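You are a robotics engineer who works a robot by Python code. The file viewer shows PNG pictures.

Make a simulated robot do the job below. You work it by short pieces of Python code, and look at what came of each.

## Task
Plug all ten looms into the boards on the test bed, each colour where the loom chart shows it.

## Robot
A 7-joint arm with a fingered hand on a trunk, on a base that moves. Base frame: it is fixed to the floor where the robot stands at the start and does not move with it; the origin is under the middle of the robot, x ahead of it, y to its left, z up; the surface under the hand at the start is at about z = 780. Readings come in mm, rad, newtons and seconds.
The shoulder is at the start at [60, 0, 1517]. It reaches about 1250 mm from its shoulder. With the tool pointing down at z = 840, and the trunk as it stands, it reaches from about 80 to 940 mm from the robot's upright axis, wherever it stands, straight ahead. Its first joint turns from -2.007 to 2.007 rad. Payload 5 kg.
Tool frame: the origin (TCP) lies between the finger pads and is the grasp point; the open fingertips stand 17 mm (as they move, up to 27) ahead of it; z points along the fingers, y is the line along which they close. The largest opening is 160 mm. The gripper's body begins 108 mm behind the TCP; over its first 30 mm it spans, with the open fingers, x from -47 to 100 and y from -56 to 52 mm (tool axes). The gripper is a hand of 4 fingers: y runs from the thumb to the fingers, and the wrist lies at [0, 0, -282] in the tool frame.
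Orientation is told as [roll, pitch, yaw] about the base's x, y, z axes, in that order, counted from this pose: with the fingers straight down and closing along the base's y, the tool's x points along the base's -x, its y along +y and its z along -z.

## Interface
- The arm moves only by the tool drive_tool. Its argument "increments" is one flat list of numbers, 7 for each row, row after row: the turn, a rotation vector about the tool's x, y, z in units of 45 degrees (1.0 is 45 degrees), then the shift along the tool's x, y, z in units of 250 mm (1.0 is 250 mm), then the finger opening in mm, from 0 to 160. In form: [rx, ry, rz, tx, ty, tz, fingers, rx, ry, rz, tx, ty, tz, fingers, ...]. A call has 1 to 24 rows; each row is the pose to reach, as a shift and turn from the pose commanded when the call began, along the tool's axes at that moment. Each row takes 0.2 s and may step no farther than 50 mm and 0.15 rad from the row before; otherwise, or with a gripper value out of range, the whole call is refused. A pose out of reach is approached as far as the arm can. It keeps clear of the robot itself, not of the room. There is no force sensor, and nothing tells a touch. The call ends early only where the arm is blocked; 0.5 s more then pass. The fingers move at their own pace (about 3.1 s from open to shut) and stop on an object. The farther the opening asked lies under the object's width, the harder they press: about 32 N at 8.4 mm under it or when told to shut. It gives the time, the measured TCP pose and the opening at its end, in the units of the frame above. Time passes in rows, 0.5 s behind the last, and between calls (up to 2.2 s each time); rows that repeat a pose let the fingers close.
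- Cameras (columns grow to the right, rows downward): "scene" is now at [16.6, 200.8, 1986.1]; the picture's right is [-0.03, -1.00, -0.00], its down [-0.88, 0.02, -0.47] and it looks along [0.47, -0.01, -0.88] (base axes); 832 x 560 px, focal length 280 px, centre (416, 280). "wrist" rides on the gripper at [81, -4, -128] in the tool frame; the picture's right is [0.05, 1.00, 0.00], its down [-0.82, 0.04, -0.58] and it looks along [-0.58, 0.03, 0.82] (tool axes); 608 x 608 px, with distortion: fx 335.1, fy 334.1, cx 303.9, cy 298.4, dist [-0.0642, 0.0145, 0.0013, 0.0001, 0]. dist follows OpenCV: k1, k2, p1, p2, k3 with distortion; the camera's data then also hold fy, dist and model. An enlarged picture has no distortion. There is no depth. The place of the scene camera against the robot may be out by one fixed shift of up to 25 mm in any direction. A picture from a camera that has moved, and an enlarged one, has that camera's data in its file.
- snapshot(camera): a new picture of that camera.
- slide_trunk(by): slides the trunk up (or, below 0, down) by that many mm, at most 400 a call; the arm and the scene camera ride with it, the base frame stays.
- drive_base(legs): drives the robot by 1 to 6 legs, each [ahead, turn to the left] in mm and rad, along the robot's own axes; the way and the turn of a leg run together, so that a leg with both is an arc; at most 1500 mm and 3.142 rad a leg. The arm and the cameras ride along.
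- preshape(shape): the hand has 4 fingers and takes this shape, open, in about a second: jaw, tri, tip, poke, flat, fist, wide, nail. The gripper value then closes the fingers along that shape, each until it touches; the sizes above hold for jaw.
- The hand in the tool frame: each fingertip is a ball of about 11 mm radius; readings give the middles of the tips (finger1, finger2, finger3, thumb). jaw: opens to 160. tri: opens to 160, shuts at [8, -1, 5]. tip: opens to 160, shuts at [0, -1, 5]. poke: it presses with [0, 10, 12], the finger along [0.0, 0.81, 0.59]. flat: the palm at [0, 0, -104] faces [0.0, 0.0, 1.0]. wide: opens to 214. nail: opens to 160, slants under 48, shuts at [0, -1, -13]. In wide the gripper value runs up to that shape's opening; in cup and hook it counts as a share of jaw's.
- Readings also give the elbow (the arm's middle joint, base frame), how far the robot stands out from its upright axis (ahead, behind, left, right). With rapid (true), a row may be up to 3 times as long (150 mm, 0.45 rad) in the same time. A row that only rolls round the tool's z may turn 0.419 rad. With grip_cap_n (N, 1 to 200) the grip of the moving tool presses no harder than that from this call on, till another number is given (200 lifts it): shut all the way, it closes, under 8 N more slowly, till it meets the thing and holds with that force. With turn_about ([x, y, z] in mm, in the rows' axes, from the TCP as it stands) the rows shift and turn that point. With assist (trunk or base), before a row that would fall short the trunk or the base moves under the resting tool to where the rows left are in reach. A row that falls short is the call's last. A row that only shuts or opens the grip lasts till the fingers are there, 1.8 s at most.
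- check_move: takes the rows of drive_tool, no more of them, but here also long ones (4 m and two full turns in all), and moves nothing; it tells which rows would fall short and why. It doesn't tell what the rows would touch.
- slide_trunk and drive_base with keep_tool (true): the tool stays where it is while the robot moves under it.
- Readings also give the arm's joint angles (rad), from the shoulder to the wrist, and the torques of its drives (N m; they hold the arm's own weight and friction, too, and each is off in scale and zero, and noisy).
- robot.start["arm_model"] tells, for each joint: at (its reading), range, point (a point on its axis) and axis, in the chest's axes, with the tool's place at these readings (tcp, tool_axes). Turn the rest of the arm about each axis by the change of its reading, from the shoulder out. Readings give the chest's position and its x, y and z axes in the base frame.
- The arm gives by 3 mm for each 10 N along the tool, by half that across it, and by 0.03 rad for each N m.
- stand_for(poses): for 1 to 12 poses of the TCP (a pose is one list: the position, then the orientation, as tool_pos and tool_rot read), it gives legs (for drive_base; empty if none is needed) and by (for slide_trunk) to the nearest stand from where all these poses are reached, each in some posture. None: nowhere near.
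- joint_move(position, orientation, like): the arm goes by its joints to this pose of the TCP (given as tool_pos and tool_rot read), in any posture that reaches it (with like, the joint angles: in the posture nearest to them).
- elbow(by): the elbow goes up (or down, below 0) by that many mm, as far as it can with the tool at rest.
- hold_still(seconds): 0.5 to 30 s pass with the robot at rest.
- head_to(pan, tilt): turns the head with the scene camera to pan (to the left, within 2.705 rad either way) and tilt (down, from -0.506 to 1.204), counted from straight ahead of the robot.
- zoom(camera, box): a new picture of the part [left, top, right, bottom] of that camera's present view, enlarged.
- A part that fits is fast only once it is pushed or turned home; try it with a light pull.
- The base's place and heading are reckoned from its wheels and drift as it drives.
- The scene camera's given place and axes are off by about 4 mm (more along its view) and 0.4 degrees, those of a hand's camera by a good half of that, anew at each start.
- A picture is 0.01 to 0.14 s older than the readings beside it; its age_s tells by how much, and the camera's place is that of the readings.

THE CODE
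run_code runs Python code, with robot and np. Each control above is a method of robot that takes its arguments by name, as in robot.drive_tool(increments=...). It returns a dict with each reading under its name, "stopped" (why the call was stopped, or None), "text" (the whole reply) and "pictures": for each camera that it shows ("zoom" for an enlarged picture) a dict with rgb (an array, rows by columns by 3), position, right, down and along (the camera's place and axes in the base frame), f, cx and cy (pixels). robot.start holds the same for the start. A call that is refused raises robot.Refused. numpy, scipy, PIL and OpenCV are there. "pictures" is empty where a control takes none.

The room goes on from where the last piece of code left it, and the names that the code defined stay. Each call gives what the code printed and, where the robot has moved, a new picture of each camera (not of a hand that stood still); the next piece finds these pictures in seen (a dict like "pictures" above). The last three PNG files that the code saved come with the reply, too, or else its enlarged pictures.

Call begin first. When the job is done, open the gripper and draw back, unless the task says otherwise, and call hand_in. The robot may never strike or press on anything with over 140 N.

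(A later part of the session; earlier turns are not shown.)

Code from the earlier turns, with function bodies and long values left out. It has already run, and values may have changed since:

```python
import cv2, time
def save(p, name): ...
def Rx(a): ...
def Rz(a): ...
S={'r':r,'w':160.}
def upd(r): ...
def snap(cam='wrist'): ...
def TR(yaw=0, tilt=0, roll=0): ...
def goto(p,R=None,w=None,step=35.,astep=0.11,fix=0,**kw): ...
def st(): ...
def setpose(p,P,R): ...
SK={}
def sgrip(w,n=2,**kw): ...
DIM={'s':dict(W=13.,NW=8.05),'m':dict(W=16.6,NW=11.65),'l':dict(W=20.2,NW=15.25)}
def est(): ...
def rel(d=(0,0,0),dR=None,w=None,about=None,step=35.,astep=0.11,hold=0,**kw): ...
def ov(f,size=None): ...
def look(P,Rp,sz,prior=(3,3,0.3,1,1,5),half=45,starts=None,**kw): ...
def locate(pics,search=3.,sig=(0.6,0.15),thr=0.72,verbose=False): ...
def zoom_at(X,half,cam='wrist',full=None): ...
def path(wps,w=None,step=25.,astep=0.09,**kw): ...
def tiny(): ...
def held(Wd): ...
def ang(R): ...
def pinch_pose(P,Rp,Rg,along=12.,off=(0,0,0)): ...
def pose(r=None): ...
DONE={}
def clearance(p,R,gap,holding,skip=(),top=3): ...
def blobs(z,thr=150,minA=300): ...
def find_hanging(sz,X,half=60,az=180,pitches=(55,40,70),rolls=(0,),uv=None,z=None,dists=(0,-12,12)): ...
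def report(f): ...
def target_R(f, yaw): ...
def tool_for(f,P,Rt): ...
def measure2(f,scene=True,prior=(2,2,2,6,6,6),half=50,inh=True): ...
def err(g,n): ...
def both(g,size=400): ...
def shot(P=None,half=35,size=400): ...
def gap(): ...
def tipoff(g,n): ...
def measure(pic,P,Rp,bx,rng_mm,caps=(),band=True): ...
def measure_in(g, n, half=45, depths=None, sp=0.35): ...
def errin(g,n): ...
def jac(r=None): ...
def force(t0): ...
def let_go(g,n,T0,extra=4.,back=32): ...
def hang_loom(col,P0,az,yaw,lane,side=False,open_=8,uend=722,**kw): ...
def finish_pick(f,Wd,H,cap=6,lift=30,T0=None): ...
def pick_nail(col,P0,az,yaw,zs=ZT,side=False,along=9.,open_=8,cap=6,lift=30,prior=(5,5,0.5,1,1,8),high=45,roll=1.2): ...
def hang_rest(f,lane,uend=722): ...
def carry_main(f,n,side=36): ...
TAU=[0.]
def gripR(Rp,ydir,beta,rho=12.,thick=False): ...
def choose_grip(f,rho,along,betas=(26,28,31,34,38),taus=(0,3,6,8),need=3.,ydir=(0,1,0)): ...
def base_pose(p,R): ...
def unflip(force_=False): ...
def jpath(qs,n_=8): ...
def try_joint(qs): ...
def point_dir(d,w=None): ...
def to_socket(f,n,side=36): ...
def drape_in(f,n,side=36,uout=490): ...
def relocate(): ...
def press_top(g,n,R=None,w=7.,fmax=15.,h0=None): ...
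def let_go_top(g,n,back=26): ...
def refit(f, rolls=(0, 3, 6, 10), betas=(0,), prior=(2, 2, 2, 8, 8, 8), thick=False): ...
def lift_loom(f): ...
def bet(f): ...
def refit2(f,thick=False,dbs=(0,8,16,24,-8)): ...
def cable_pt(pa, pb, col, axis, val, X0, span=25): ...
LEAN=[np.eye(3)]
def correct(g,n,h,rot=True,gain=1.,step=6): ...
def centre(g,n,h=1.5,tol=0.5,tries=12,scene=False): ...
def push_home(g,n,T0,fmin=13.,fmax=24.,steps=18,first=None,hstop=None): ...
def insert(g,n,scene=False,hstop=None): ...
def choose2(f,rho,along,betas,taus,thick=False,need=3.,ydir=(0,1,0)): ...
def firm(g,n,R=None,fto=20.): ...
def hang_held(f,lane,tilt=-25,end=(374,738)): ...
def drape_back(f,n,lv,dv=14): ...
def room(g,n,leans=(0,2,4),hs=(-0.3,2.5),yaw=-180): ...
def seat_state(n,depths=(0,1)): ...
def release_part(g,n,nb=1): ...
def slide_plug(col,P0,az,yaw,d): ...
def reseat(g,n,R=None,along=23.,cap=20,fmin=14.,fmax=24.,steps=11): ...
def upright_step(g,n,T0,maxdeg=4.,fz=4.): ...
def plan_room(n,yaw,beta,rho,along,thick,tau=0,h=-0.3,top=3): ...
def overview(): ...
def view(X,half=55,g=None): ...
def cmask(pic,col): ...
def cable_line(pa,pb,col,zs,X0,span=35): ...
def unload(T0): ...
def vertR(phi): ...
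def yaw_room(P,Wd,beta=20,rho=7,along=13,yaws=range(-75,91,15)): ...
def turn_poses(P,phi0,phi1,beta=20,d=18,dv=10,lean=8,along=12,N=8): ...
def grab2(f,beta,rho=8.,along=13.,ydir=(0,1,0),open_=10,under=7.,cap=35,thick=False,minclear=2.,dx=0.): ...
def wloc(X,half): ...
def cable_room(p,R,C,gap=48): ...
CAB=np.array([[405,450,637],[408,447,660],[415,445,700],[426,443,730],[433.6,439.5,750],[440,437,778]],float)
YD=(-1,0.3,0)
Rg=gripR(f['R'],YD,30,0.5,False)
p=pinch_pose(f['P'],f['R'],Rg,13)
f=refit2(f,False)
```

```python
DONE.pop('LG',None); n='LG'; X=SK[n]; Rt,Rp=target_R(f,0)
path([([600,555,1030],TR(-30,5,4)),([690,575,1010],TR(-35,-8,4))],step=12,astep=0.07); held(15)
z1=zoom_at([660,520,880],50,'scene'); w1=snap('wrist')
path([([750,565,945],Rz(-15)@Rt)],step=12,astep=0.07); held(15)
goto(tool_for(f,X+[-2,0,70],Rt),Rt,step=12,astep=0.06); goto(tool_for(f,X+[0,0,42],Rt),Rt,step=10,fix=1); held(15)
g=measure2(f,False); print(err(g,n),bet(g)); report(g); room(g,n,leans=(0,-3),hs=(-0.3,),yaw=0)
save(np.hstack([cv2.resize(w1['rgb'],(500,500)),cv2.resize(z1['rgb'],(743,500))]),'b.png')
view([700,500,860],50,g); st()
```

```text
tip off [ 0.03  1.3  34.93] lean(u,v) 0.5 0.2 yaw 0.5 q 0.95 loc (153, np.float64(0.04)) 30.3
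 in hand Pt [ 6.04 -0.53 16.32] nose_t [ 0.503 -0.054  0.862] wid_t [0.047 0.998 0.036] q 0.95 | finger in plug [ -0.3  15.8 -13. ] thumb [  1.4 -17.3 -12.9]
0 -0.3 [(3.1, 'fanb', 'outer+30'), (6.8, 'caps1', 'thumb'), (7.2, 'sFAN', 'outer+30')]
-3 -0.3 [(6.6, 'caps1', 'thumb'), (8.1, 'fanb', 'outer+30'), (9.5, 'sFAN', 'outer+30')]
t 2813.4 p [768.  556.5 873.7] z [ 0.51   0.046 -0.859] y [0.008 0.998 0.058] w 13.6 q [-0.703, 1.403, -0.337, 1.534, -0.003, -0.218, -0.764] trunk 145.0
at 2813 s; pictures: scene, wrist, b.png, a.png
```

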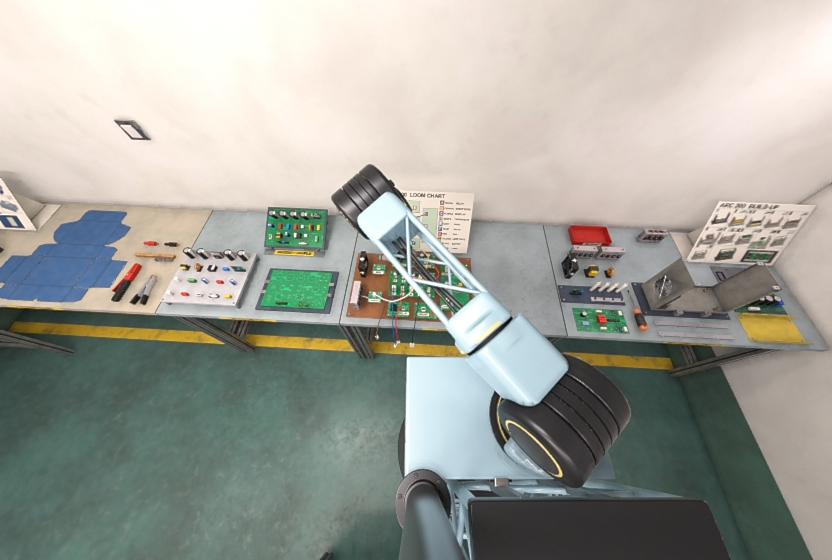

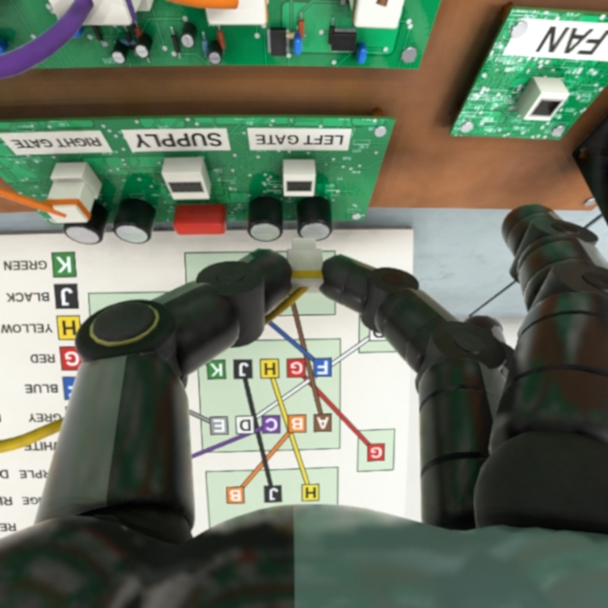

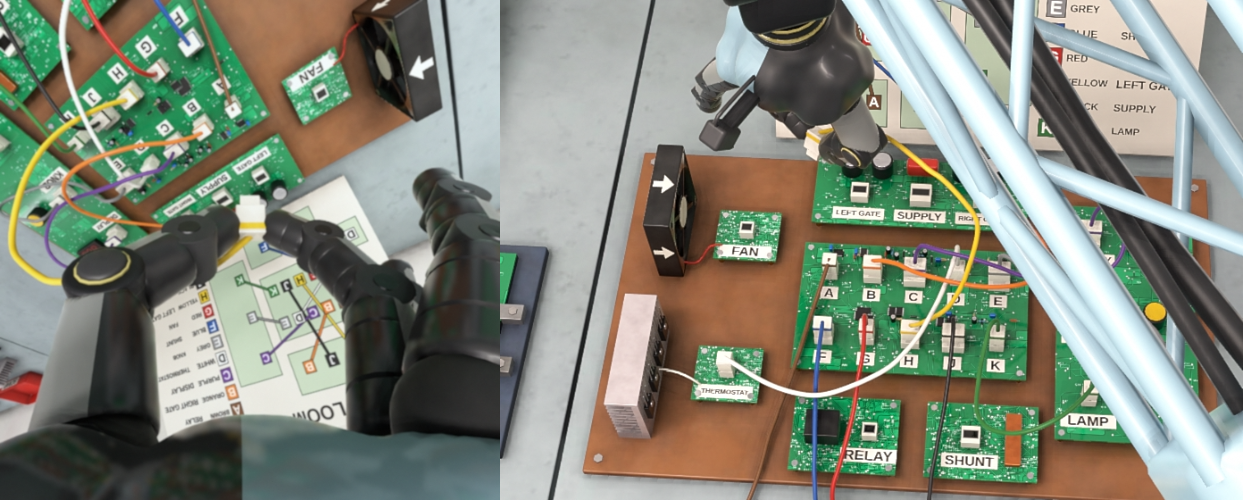

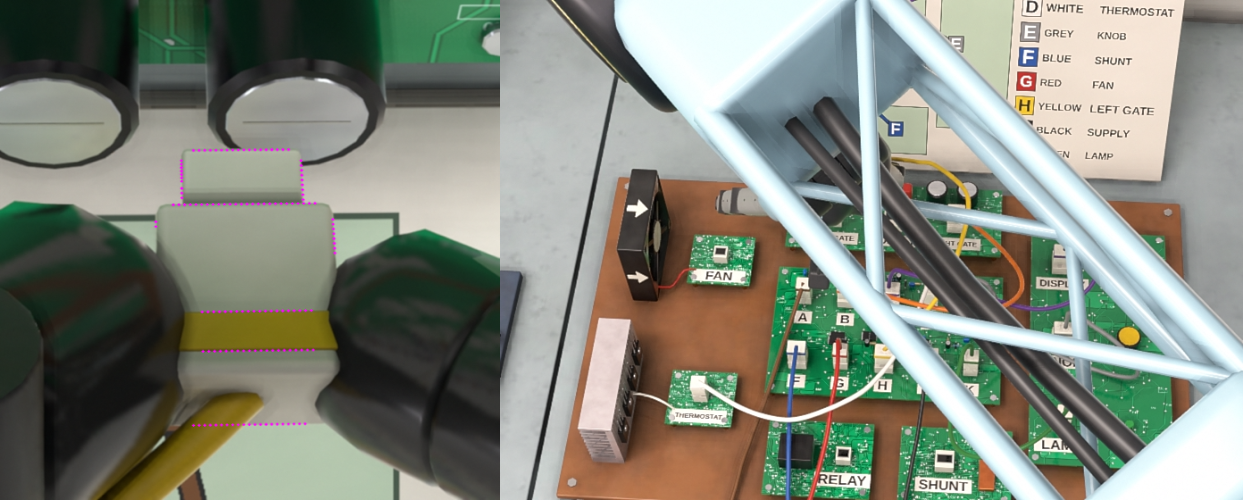

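```python
LEAN[0]=Rx(1.5)
g,ok=insert(g,n); print(ok); save(ov(g,600),'a.png'); LEAN[0]=np.eye(3)
```

```text
tip off [0.36 0.35 1.29] lean(u,v) -0.0 1.3 yaw -0.9 q 0.95 loc (140, np.float64(0.04))
   h 7.32 lean -0.5 1.2 q 0.92 Pt [ 6.4 -0.6 15.9] gap 33.1 F [ 0.6  0.1 -1.4] (8.9, 'caps1', 'thumb')
   h 6.09 lean -0.2 1.7 q 0.95 Pt [ 6.3 -0.5 15.8] gap 33.1 F [0.6 0.7 1. ] (8.3, 'caps1', 'thumb')
   h 5.57 lean 0.2 1.7 q 0.90 Pt [ 6.2 -0.5 15.7] gap 33.1 F [-0.9 -0.2  5.4] (8.0, 'caps1', 'thumb')
   h 4.03 lean 0.0 2.3 q 0.93 Pt [ 6.1 -0.2 15.6] gap 33.1 F [-0.4  0.5  8.4] (7.4, 'caps1', 'thumb')
   h 3.52 lean 1.5 2.6 q 0.93 Pt [ 5.7 -0.1 15.6] gap 33.1 F [-1.   0.9 11.7] (7.6, 'caps1', 'thumb')
   h 0.71 lean 0.8 2.0 q 0.92 Pt [ 5.9 -0.2 15.5] gap 33.1 F [-0.3 -0.2  7.3] (6.2, 'fanb', 'outer+30')
   h -0.33 lean 0.0 1.6 q 0.90 Pt [ 6.  -0.4 15.3] gap 33.1 F [-1.9 -1.6 10.9] (5.0, 'fanb', 'outer+30')
   h -0.42 lean -0.1 0.9 q 0.90 Pt [ 6.1 -0.5 15.1] gap 33.1 F [-0.9 -1.8 11.3] (4.7, 'fanb', 'outer+30')
   h -0.51 lean -0.2 0.5 q 0.89 Pt [ 6.  -0.5 14.8] gap 33.1 F [-2.4 -2.5 14.5] (4.4, 'fanb', 'outer+30')
True
at 2824 s; pictures: scene, wrist, a.png
```

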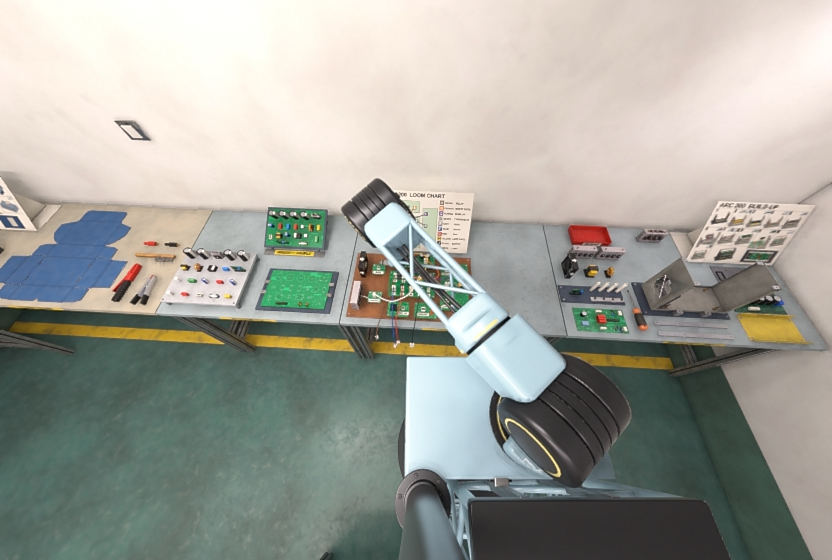

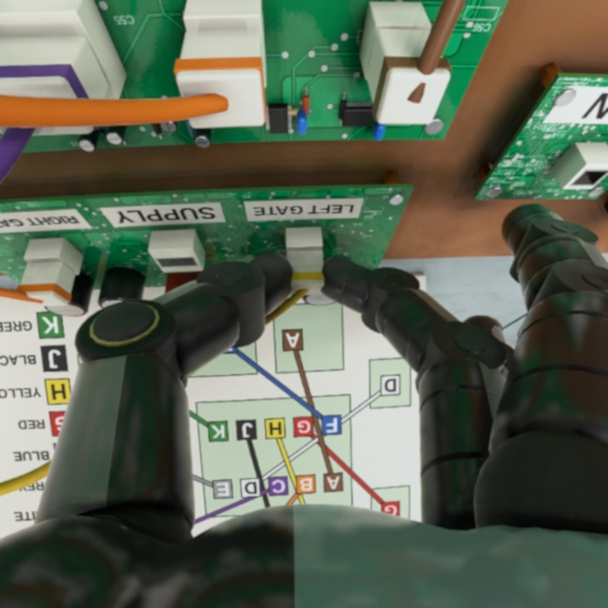

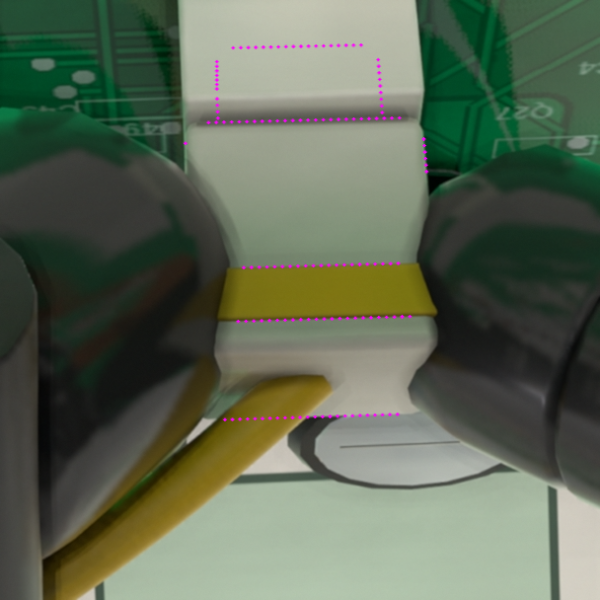

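```python
g=let_go(g,n,g['T0'])
view([740,490,860],40,g); st()
```

```text
open gap 45.0 off-centre 1.9 h -0.22
   LG final: h -0.40 lean 0.6 -0.5 q 0.81
t 2828.6 p [751.9 554.8 857.3] z [ 0.501  0.062 -0.863] y [0.021 0.996 0.084] w 19.7 q [-0.702, 1.422, -0.319, 1.548, -0.002, -0.257, -0.744] trunk 145.0
at 2829 s; pictures: scene, wrist, a.png
```

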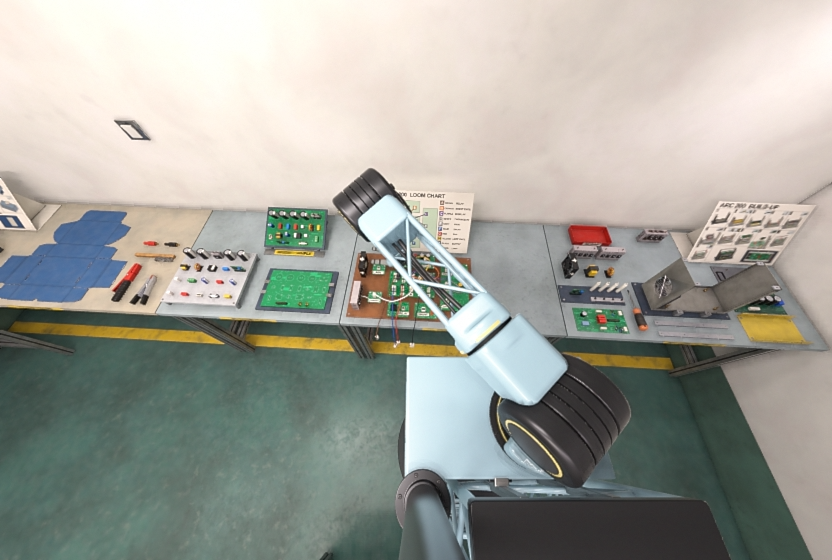

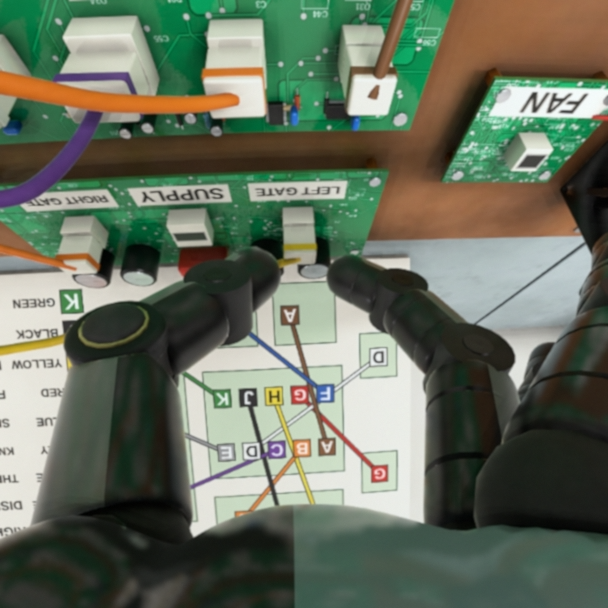

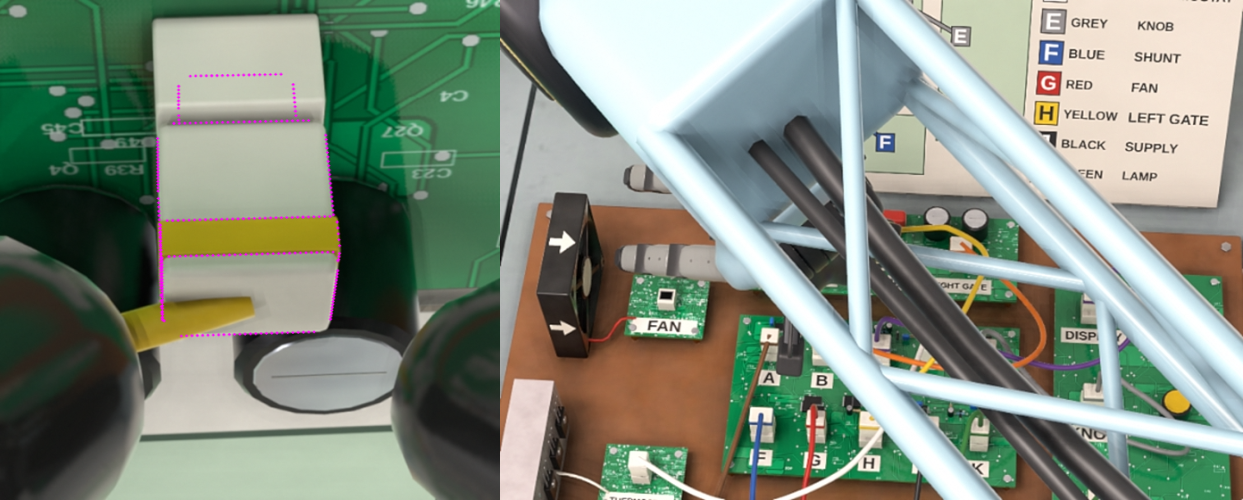

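```python
R=pose()[1]; rel(-R[:,2]*35+[0,0,5],step=10); w1=snap('wrist'); g1=seat_state('LG')
rel([-15,0,45],step=12); w2=snap('wrist'); g1=seat_state('LG')
save(np.hstack([w1['rgb'],w2['rgb']]),'a.png')
```

```text
LG h -0.20 lean 0.8 -0.1 q 0.86
   LG h 0.25 lean 0.7 -0.2 q 0.86
at 2832 s; pictures: scene, wrist, a.png
```

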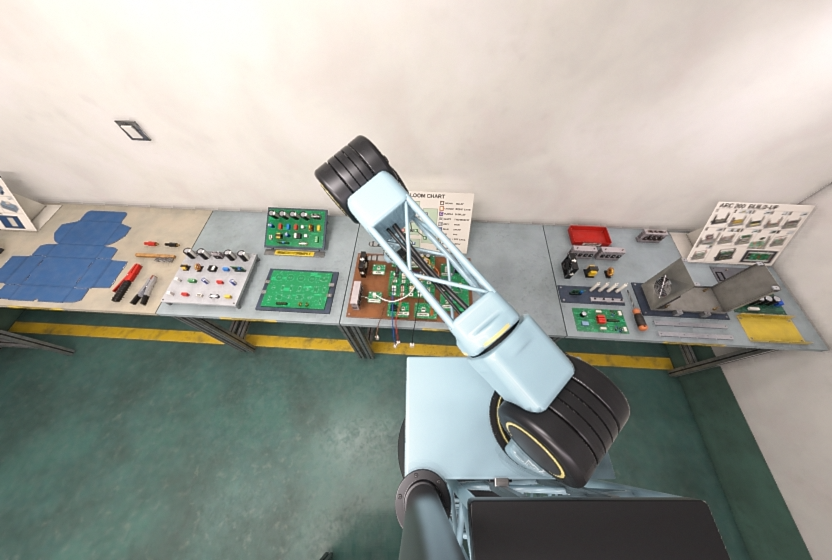

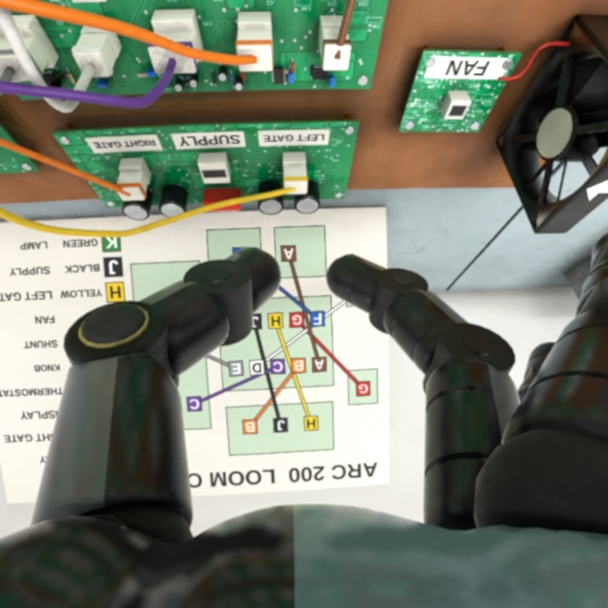

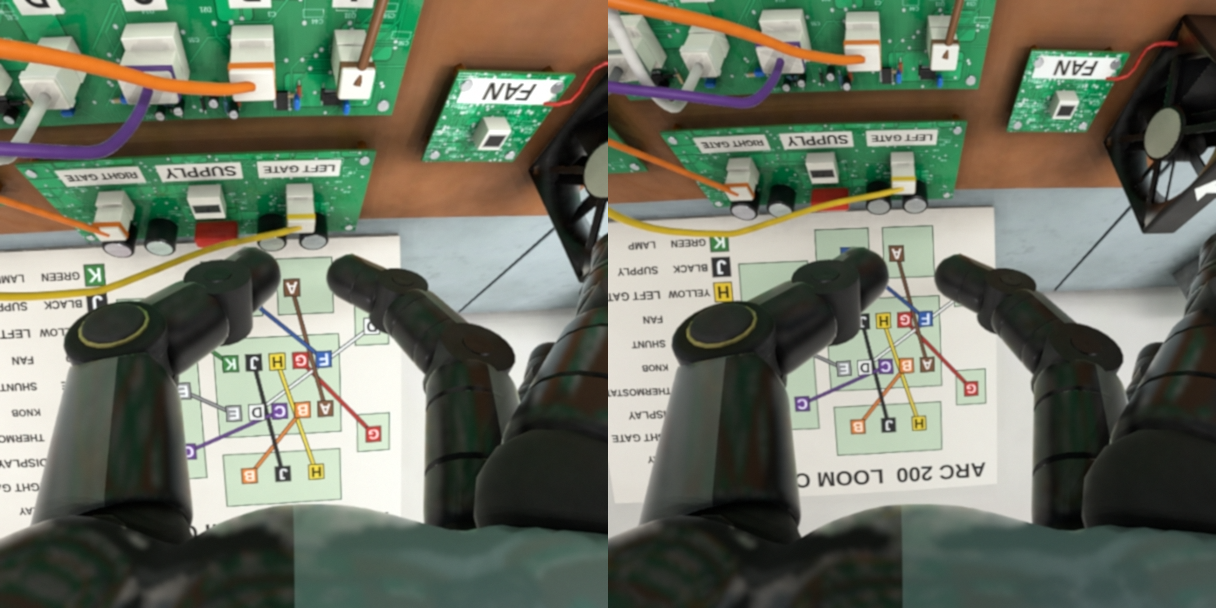

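```python
goto([735,520,985],TR(0,-10),step=20); pa=wloc([765,480,850],120)
goto([690,450,1010],TR(0,-18),step=20); pb=wloc([765,480,850],120)
goto([560,330,1090],TR(0,0),step=30); goto([480,120,1020],TR(0,0),step=30)
sa=zoom_at([730,490,840],28,'scene'); L2=locate([sa],search=3,sig=(1.0,0.1),thr=0.62); sa=setpose(sa,L2['P'],L2['R'])
for v_ in (540,520,500,480,460,440): print(v_,cable_pt(pb,sa,'yellow',1,v_,[770,v_,855],span=40),cable_pt(pa,sa,'yellow',1,v_,[770,v_,855],span=40))
save(sa,'b.png'); zo=overview()
```

```text
540 (array([776.1, 540. , 827.9]), array([5.2, 0. , 7.2]), 210) (array([769. , 540. , 839.3]), array([13.1,  0. , 19.1]), 439)
520 (array([778.9, 520. , 828.7]), array([ 7.9,  0. , 11. ]), 224) (array([772.2, 520. , 839.8]), array([ 8.5,  0. , 14. ]), 333)
500 (array([774. , 500. , 840.2]), array([12.6,  0. , 17. ]), 1159) (array([767.8, 500. , 849.8]), array([ 8.2,  0. , 13.3]), 856)
480 (array([770.2, 480. , 850. ]), array([14.7,  0. , 19.9]), 1543) (array([762.7, 480. , 861.1]), array([ 7.8,  0. , 12.9]), 862)
460 (array([767.2, 460. , 858.7]), array([14.3,  0. , 19.3]), 1423) (array([759. , 460. , 869.9]), array([ 8.1,  0. , 13. ]), 847)
440 (array([762.3, 440. , 863.9]), array([14.4,  0. , 19.6]), 1391) (array([761.9, 440. , 863.1]), array([12.8,  0. , 18.8]), 1573)
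at 2840 s; pictures: scene, wrist, b.png, a.png
```

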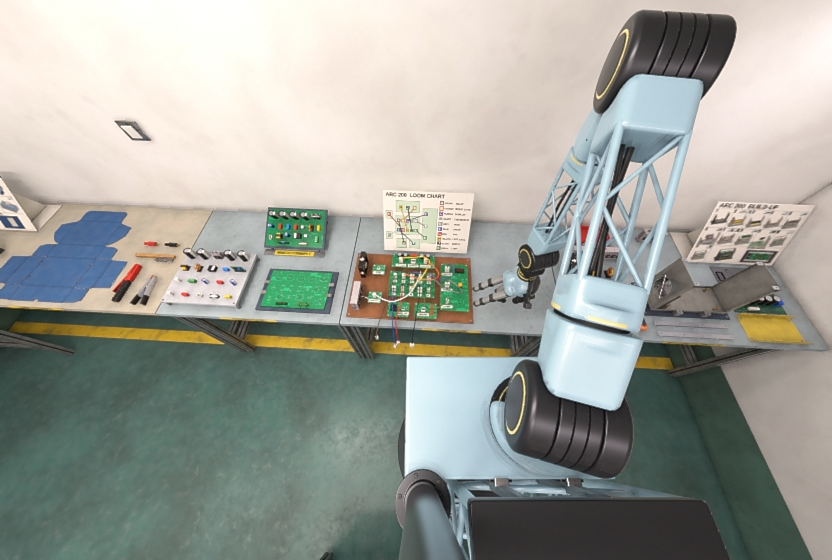

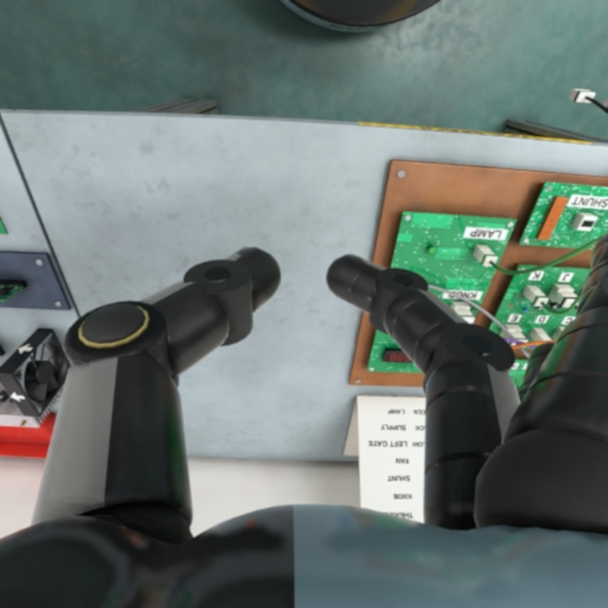

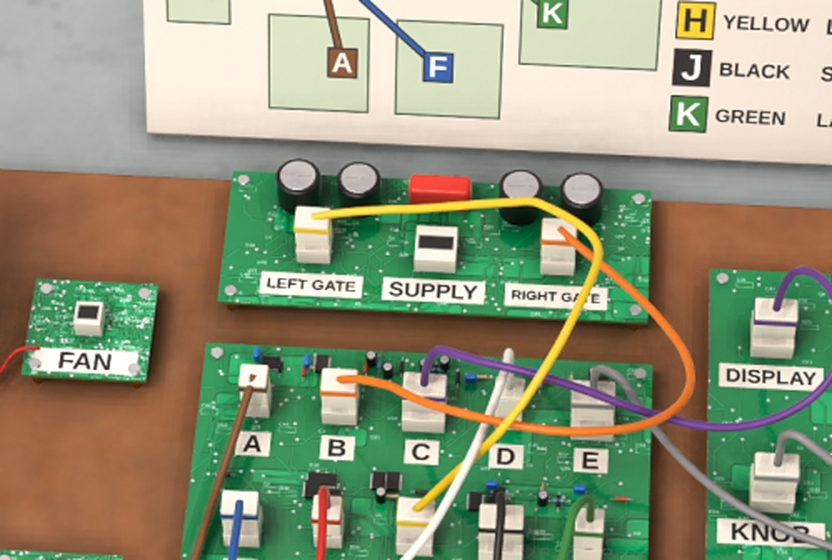

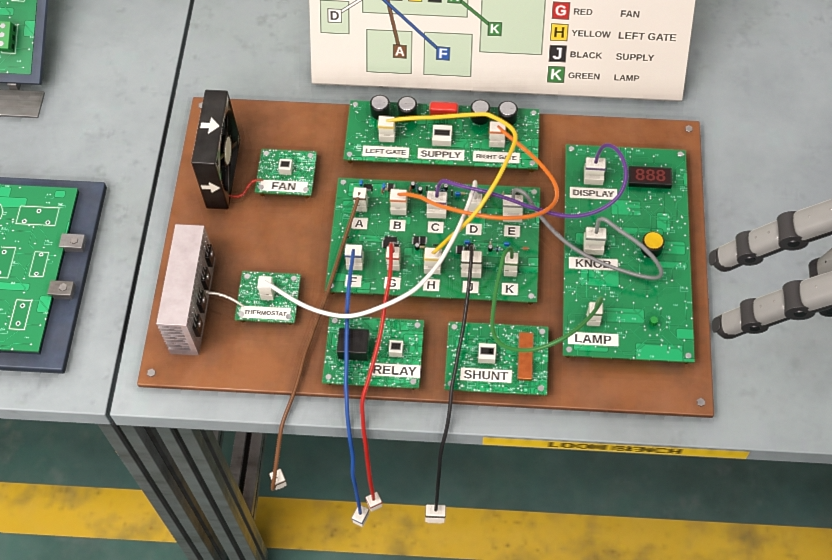

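```python
goto([380,330,960],TR(0,-8),w=34,step=30); upd(robot.elbow(by=300)); goto([350,478,850],TR(0,-10),step=25); goto([352,478,750],TR(0,-14),step=20)
z=zoom_at(np.array([402,480,650.]),55); bl=blobs(z); print([(b[0].round(0),b[1]) for b in bl])
f=find_hanging('l',[402,480,650.],z=z,pitches=(88,80),rolls=(0,10,-10),dists=(0,-12,12)); save(ov(f,500),'a.png')
for beta in (13,16,19):
    TAU[0]=0; Rg=gripR(f['R'],(0,1,0),beta,8,False); p=pinch_pose(f['P'],f['R'],Rg,13.5)
    print(beta,clearance(p,Rg,52,False,top=1),clearance(p,Rg,37,True,top=1),plan_room('SUP',-180,beta,5,13,False,top=2)[2:])
```

```text
[(array([291., 329.]), array([  211,   232,   160,   189, 26583], dtype=int32))]
 hanging [397.3 478.4 650. ] nose [-0.15  0.04 -0.99] pitch 81.1 az 163.1 | wid [-0.03  1.    0.05] 0.99
13 [(-0.3, 'bench', 'box')] [(-0.3, 'bench', 'box')] ([(3.1, 'caps2', 'outer+30'), (5.5, 'caps1', 'thumb')], [(3.4, 'pRG', 'finger')])
16 [(3.9, 'bench', 'box')] [(3.9, 'bench', 'box')] ([(2.6, 'caps2', 'outer+30'), (5.2, 'caps1', 'thumb')], [(3.3, 'pRG', 'finger')])
19 [(9.4, 'bench', 'box')] [(9.4, 'bench', 'box')] ([(2.0, 'caps2', 'outer+30'), (5.0, 'caps1', 'thumb')], [(3.1, 'pRG', 'finger')])
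at 2847 s; pictures: scene, wrist, a.png
```

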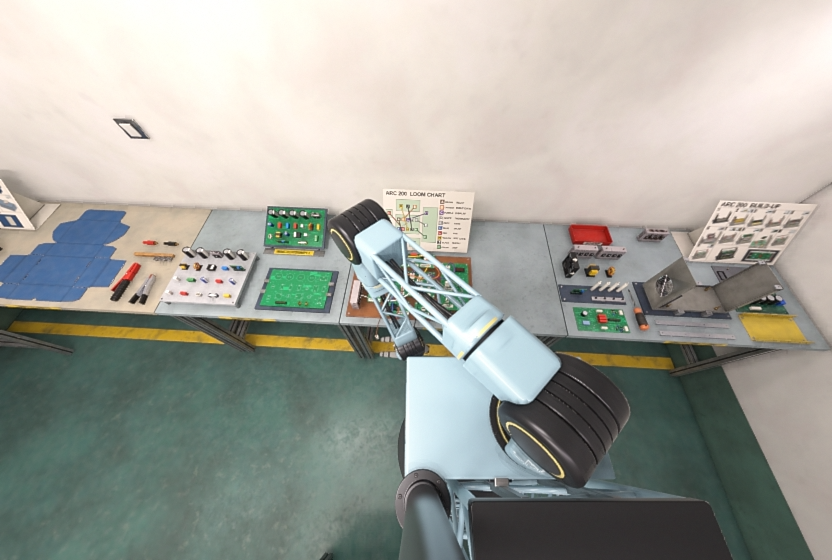

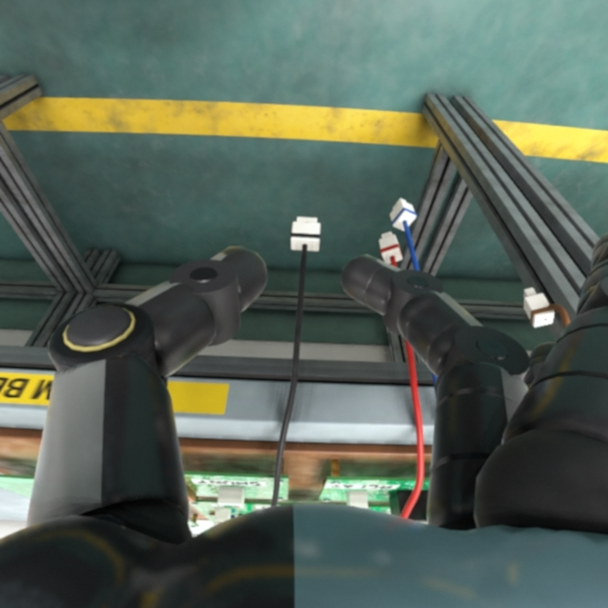

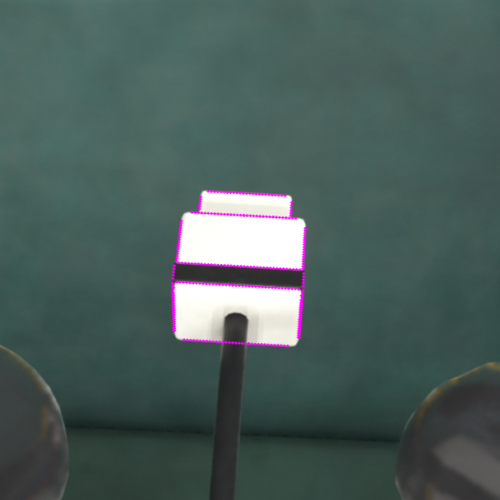

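```python
TAU[0]=0
f=grab2(f,19,rho=9,along=13.5,open_=9,under=7,cap=35,thick=False)
if f['q']>0.85 and gap()>34:
    sgrip(0,3,grip_cap_n=32); f=refit2(f,False); report(f); print(gap(),bet(f))
room(f,'SUP',leans=(0,2),hs=(-0.3,))
save(both(f,500),'a.png'); st()
```

```text
clear [(9.1, 'bench', 'box'), (25.8, 'beam', 'outer-30')]
  back 45 [397.3 478.7 649.3] 0.92
  back 22 [397.3 478.7 649.1] 0.96
  back 0 [397.6 479.4 648. ] 0.85
 before Pt [ 3.54 -4.28 18.03] nose_t [ 0.321 -0.15   0.935] wid_t [0.053 0.989 0.14 ] q 0.83
 in hand Pt [ 3.97 -1.64 16.38] nose_t [ 0.318 -0.103  0.942] wid_t [0.013 0.994 0.104] q 1.00 | finger in plug [ -0.   17.4 -13.2] thumb [ -0.2 -18.9 -11.2]
 beta 18.6 gap 36.3 [[30.1, 107.6, -0.9], [-0.3, 17.0, 5.3], [-30.2, 103.3, 1.9], [-0.7, -19.3, 4.1]]
 in hand Pt [ 4.03 -1.36 15.95] nose_t [ 0.318 -0.103  0.943] wid_t [0.013 0.995 0.104] q 1.00 | finger in plug [ -0.2  17.2 -12.7] thumb [ -0.3 -18.  -10.9]
35.2 18.6
0 -0.3 [(0.2, 'caps2', 'outer+30'), (4.9, 'caps1', 'thumb'), (7.4, 'pLG', 'thumb2')]
2 -0.3 [(1.2, 'caps2', 'outer+30'), (4.4, 'caps1', 'thumb'), (5.7, 'pLG', 'thumb2')]
t 2857.8 p [399.4 479.6 667.2] z [ 0.175  0.221 -0.959] y [-0.027  0.975  0.22 ] w 17.3 q [-0.433, 1.698, 0.059, 1.843, -0.096, -0.661, -1.019] trunk 151.0
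at 2858 s; pictures: scene, wrist, a.png
```

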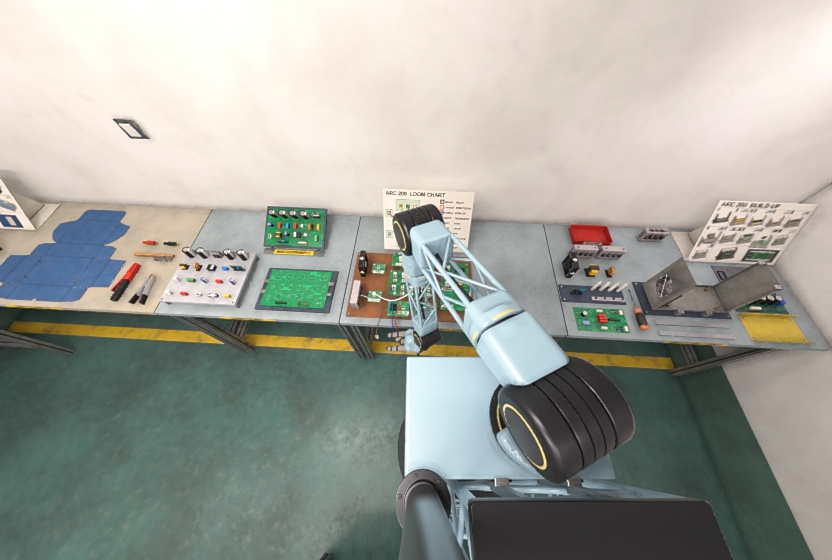

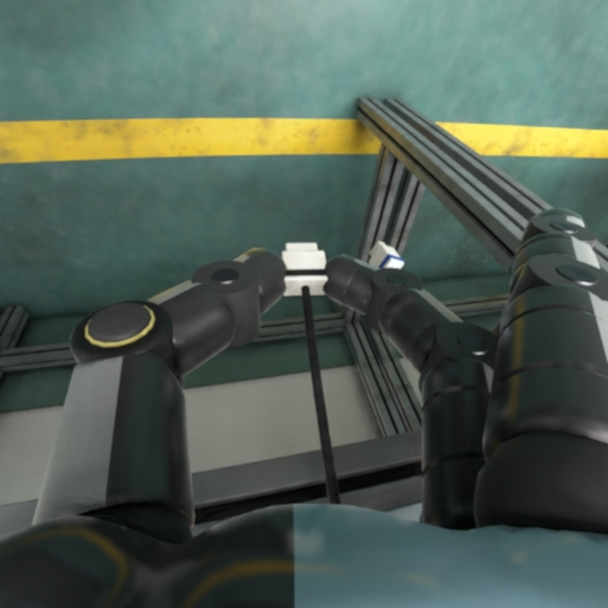

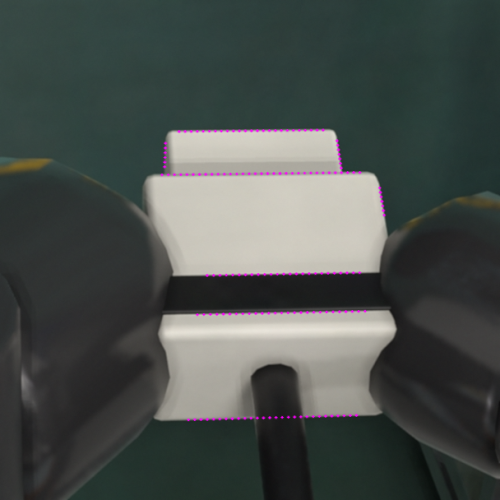

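```python
import inspect
tiny()
```

```text
at 2858 s; pictures: t.png
```

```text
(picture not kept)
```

```python
st(); print(gap(), f['sz'], f['Pt'].round(1), f['Rt'].round(2))
print(S['r'].keys())
z=zoom_at([600,500,790],75,'scene'); save(z,'a.png')
save(snap('wrist'),'b.png')
```

```text
t 2857.8 p [399.4 479.6 667.2] z [ 0.175  0.221 -0.959] y [-0.027  0.975  0.22 ] w 17.3 q [-0.433, 1.698, 0.059, 1.843, -0.096, -0.661, -1.019] trunk 151.0
35.2 l [ 4.  -1.4 16. ] [[ 0.95  0.01  0.32]
 [ 0.02  0.99 -0.1 ]
 [-0.32  0.1   0.94]]
dict_keys(['stopped', 'text', 'time', 'tool_pos', 'tool_rot', 'grip_width', 'shape', 'fingertips', 'joint angles', 'joint torques', 'elbow', "joints allow a turn about the tool's z of", 'trunk travel left (down, up)', 'robot x, y, heading', 'stands out', 'chest position', 'chest axes', 'head pan, tilt', 'pictures'])
at 2858 s; pictures: a.png, b.png
```

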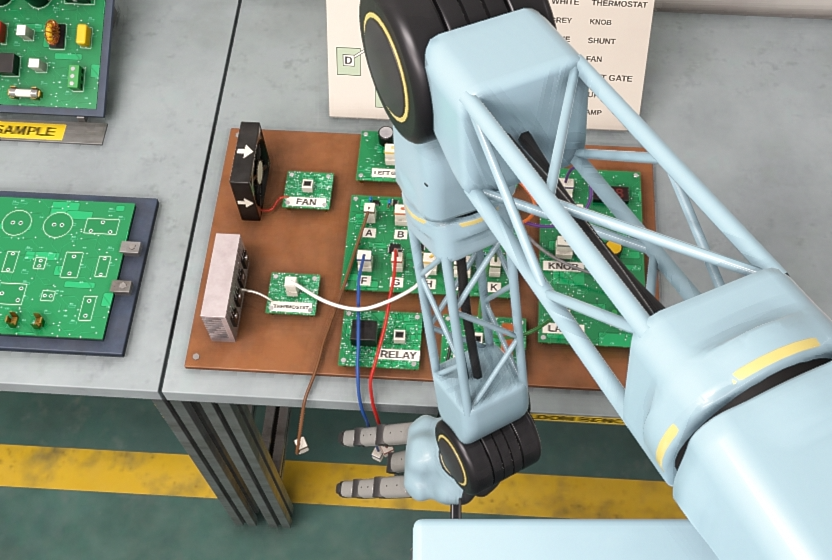

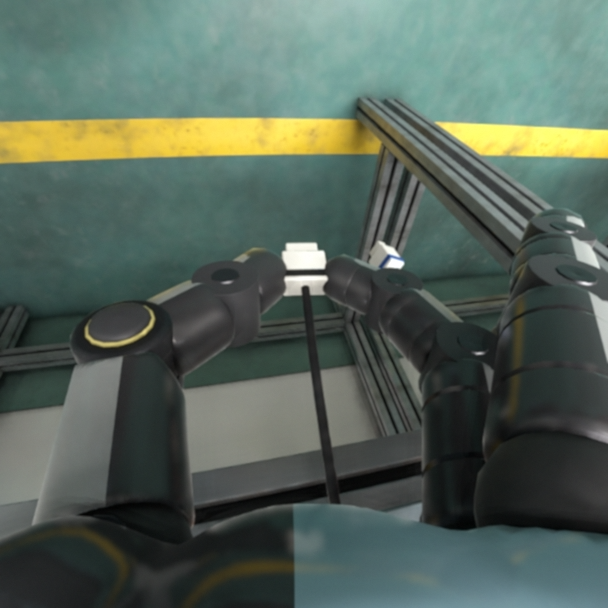

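```python
p,R=pose()
r=path([((378,478,700),R),((372,476,810),R),((415,474,890),TR(0,-10,0))],step=22); held(DIM['l']['W']); st(); print(gap())
z=zoom_at([600,500,790],75,'scene'); save(z,'a.png')
save(snap('wrist'),'b.png')
```

```text
t 2861.3 p [412.7 474.5 889.9] z [ 0.173  0.004 -0.985] y [0.002 1.    0.005] w 17.3 q [-0.649, 1.206, -0.031, 2.215, 0.192, -0.422, -1.051] trunk 151.0
35.2
at 2861 s; pictures: scene, wrist, a.png, b.png
```

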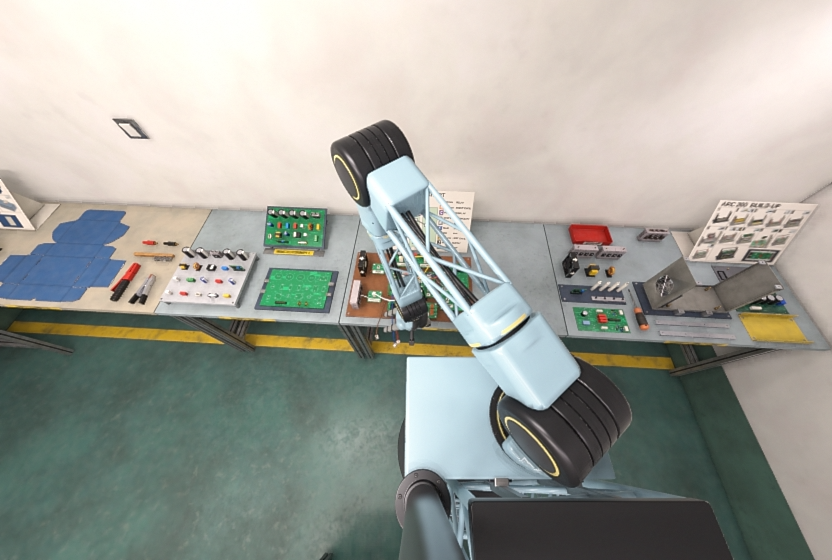

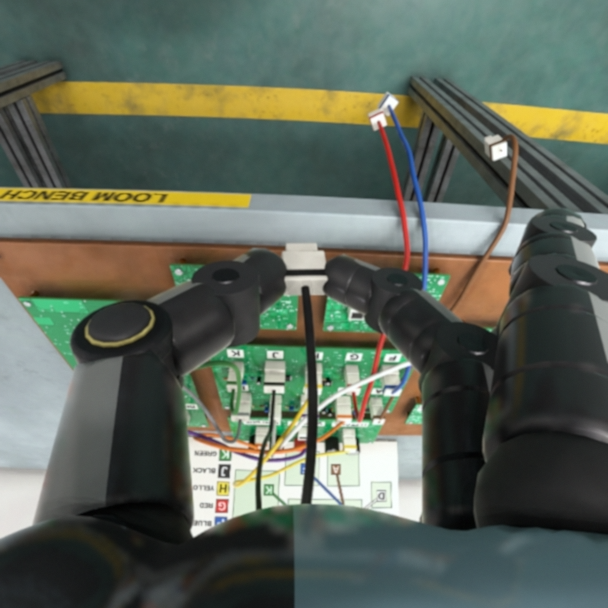

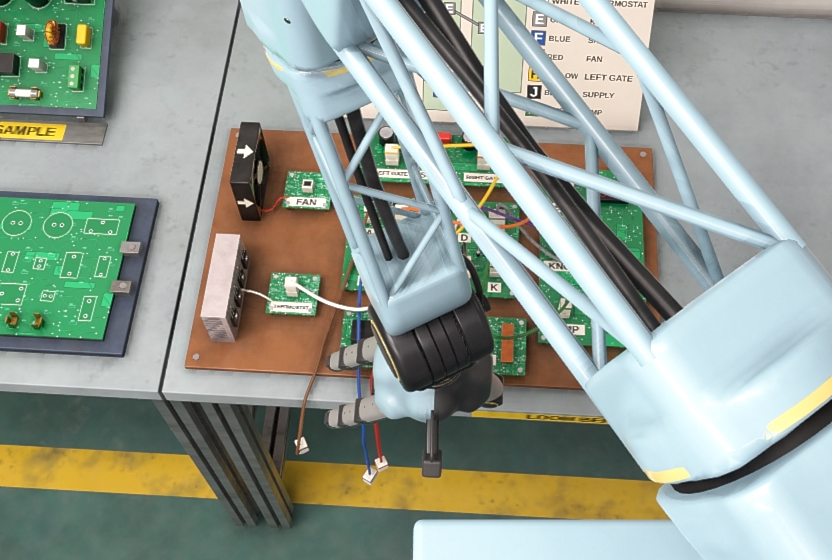

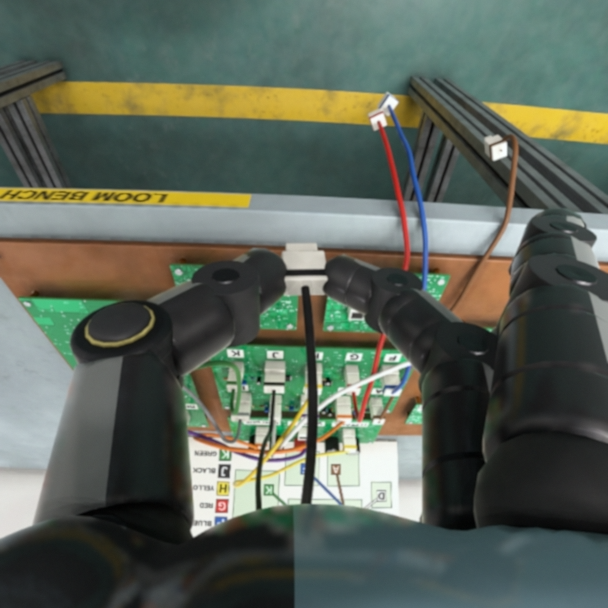

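```python
r=path([((500,476,975),TR(0,-15,0)),((590,470,1012),TR(-45,-15,0))],step=20); held(DIM['l']['W']); st(); print(gap())
save(snap('wrist'),'b.png')
r=path([((650,478,1025),TR(-100,-15,0))],step=20); held(DIM['l']['W']); st(); print(gap())
z=zoom_at([640,480,880],75,'scene'); save(z,'a.png')
```

```text
t 2865.0 p [ 589.9  469.7 1012.8] z [ 0.184 -0.189 -0.965] y [ 0.705  0.709 -0.004] w 17.3 q [-0.86, 1.044, -0.435, 1.977, 0.646, 0.178, -0.733] trunk 151.0
35.2
t 2867.7 p [ 649.7  478.4 1024.9] z [-0.049 -0.255 -0.966] y [ 0.984 -0.179 -0.003] w 17.4 q [-0.97, 1.255, -0.777, 1.653, 0.834, 0.789, 0.101] trunk 151.0
35.2
at 2868 s; pictures: scene, wrist, b.png, a.png
```

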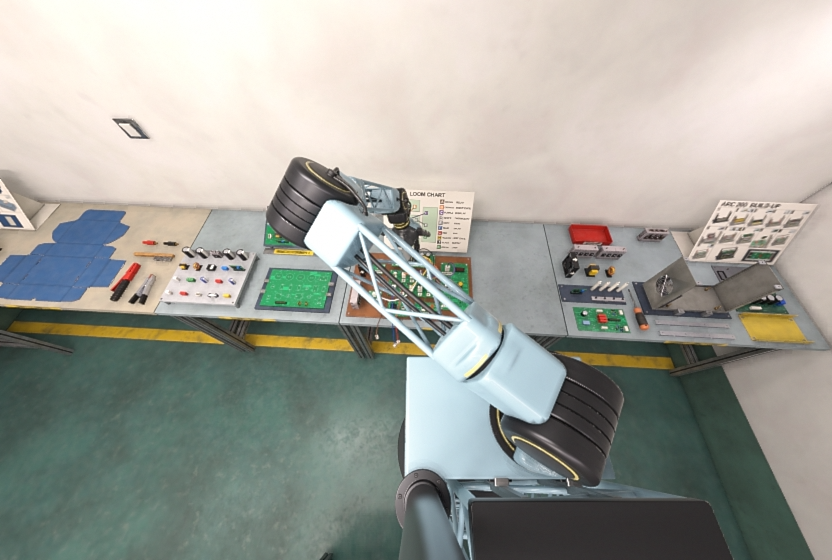

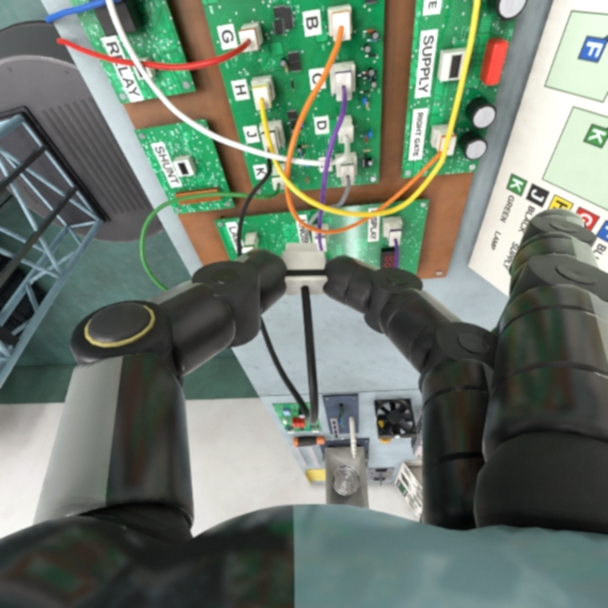

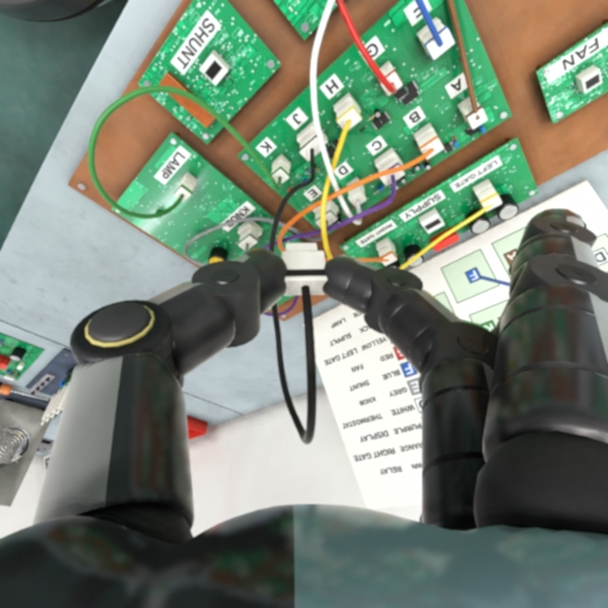

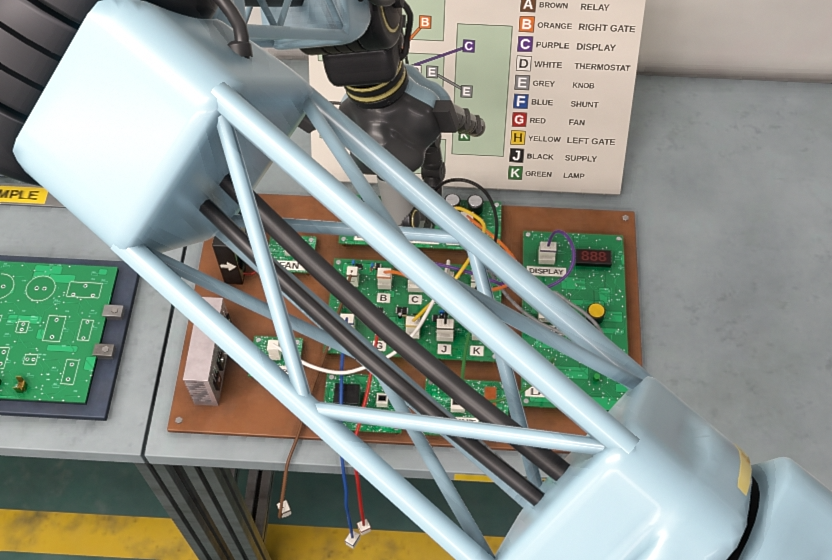

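```python
r=path([((700,485,1015),TR(-145,-12,0)),((725,490,990),TR(-180,-10,0))],step=20); held(DIM['l']['W']); st(); print(gap())
r=upd(robot.slide_trunk(by=-60,keep_tool=True)); st()
p,R=est(); print(clearance(p,R,gap(),True))
save(snap('wrist'),'b.png')
z=zoom_at([700,480,880],60,'scene'); save(z,'a.png')
```

```text
t 2871.4 p [726.4 490.3 990.6] z [-0.17   0.005 -0.985] y [ 0.007 -1.    -0.006] w 17.4 q [-0.791, 1.415, -0.852, 1.377, 1.155, 1.079, 1.248] trunk 151.0
35.2
t 2873.1 p [726.5 490.7 990.8] z [-0.169  0.006 -0.986] y [ 0.    -1.    -0.006] w 17.4 q [-0.82, 1.328, -0.897, 1.435, 1.117, 1.129, 1.253] trunk 211.0
[(141.5, 'pRG', 'outer+30'), (148.2, 'pC', 'finger'), (148.5, 'pD', 'finger')]
at 2873 s; pictures: scene, wrist, b.png, a.png
```

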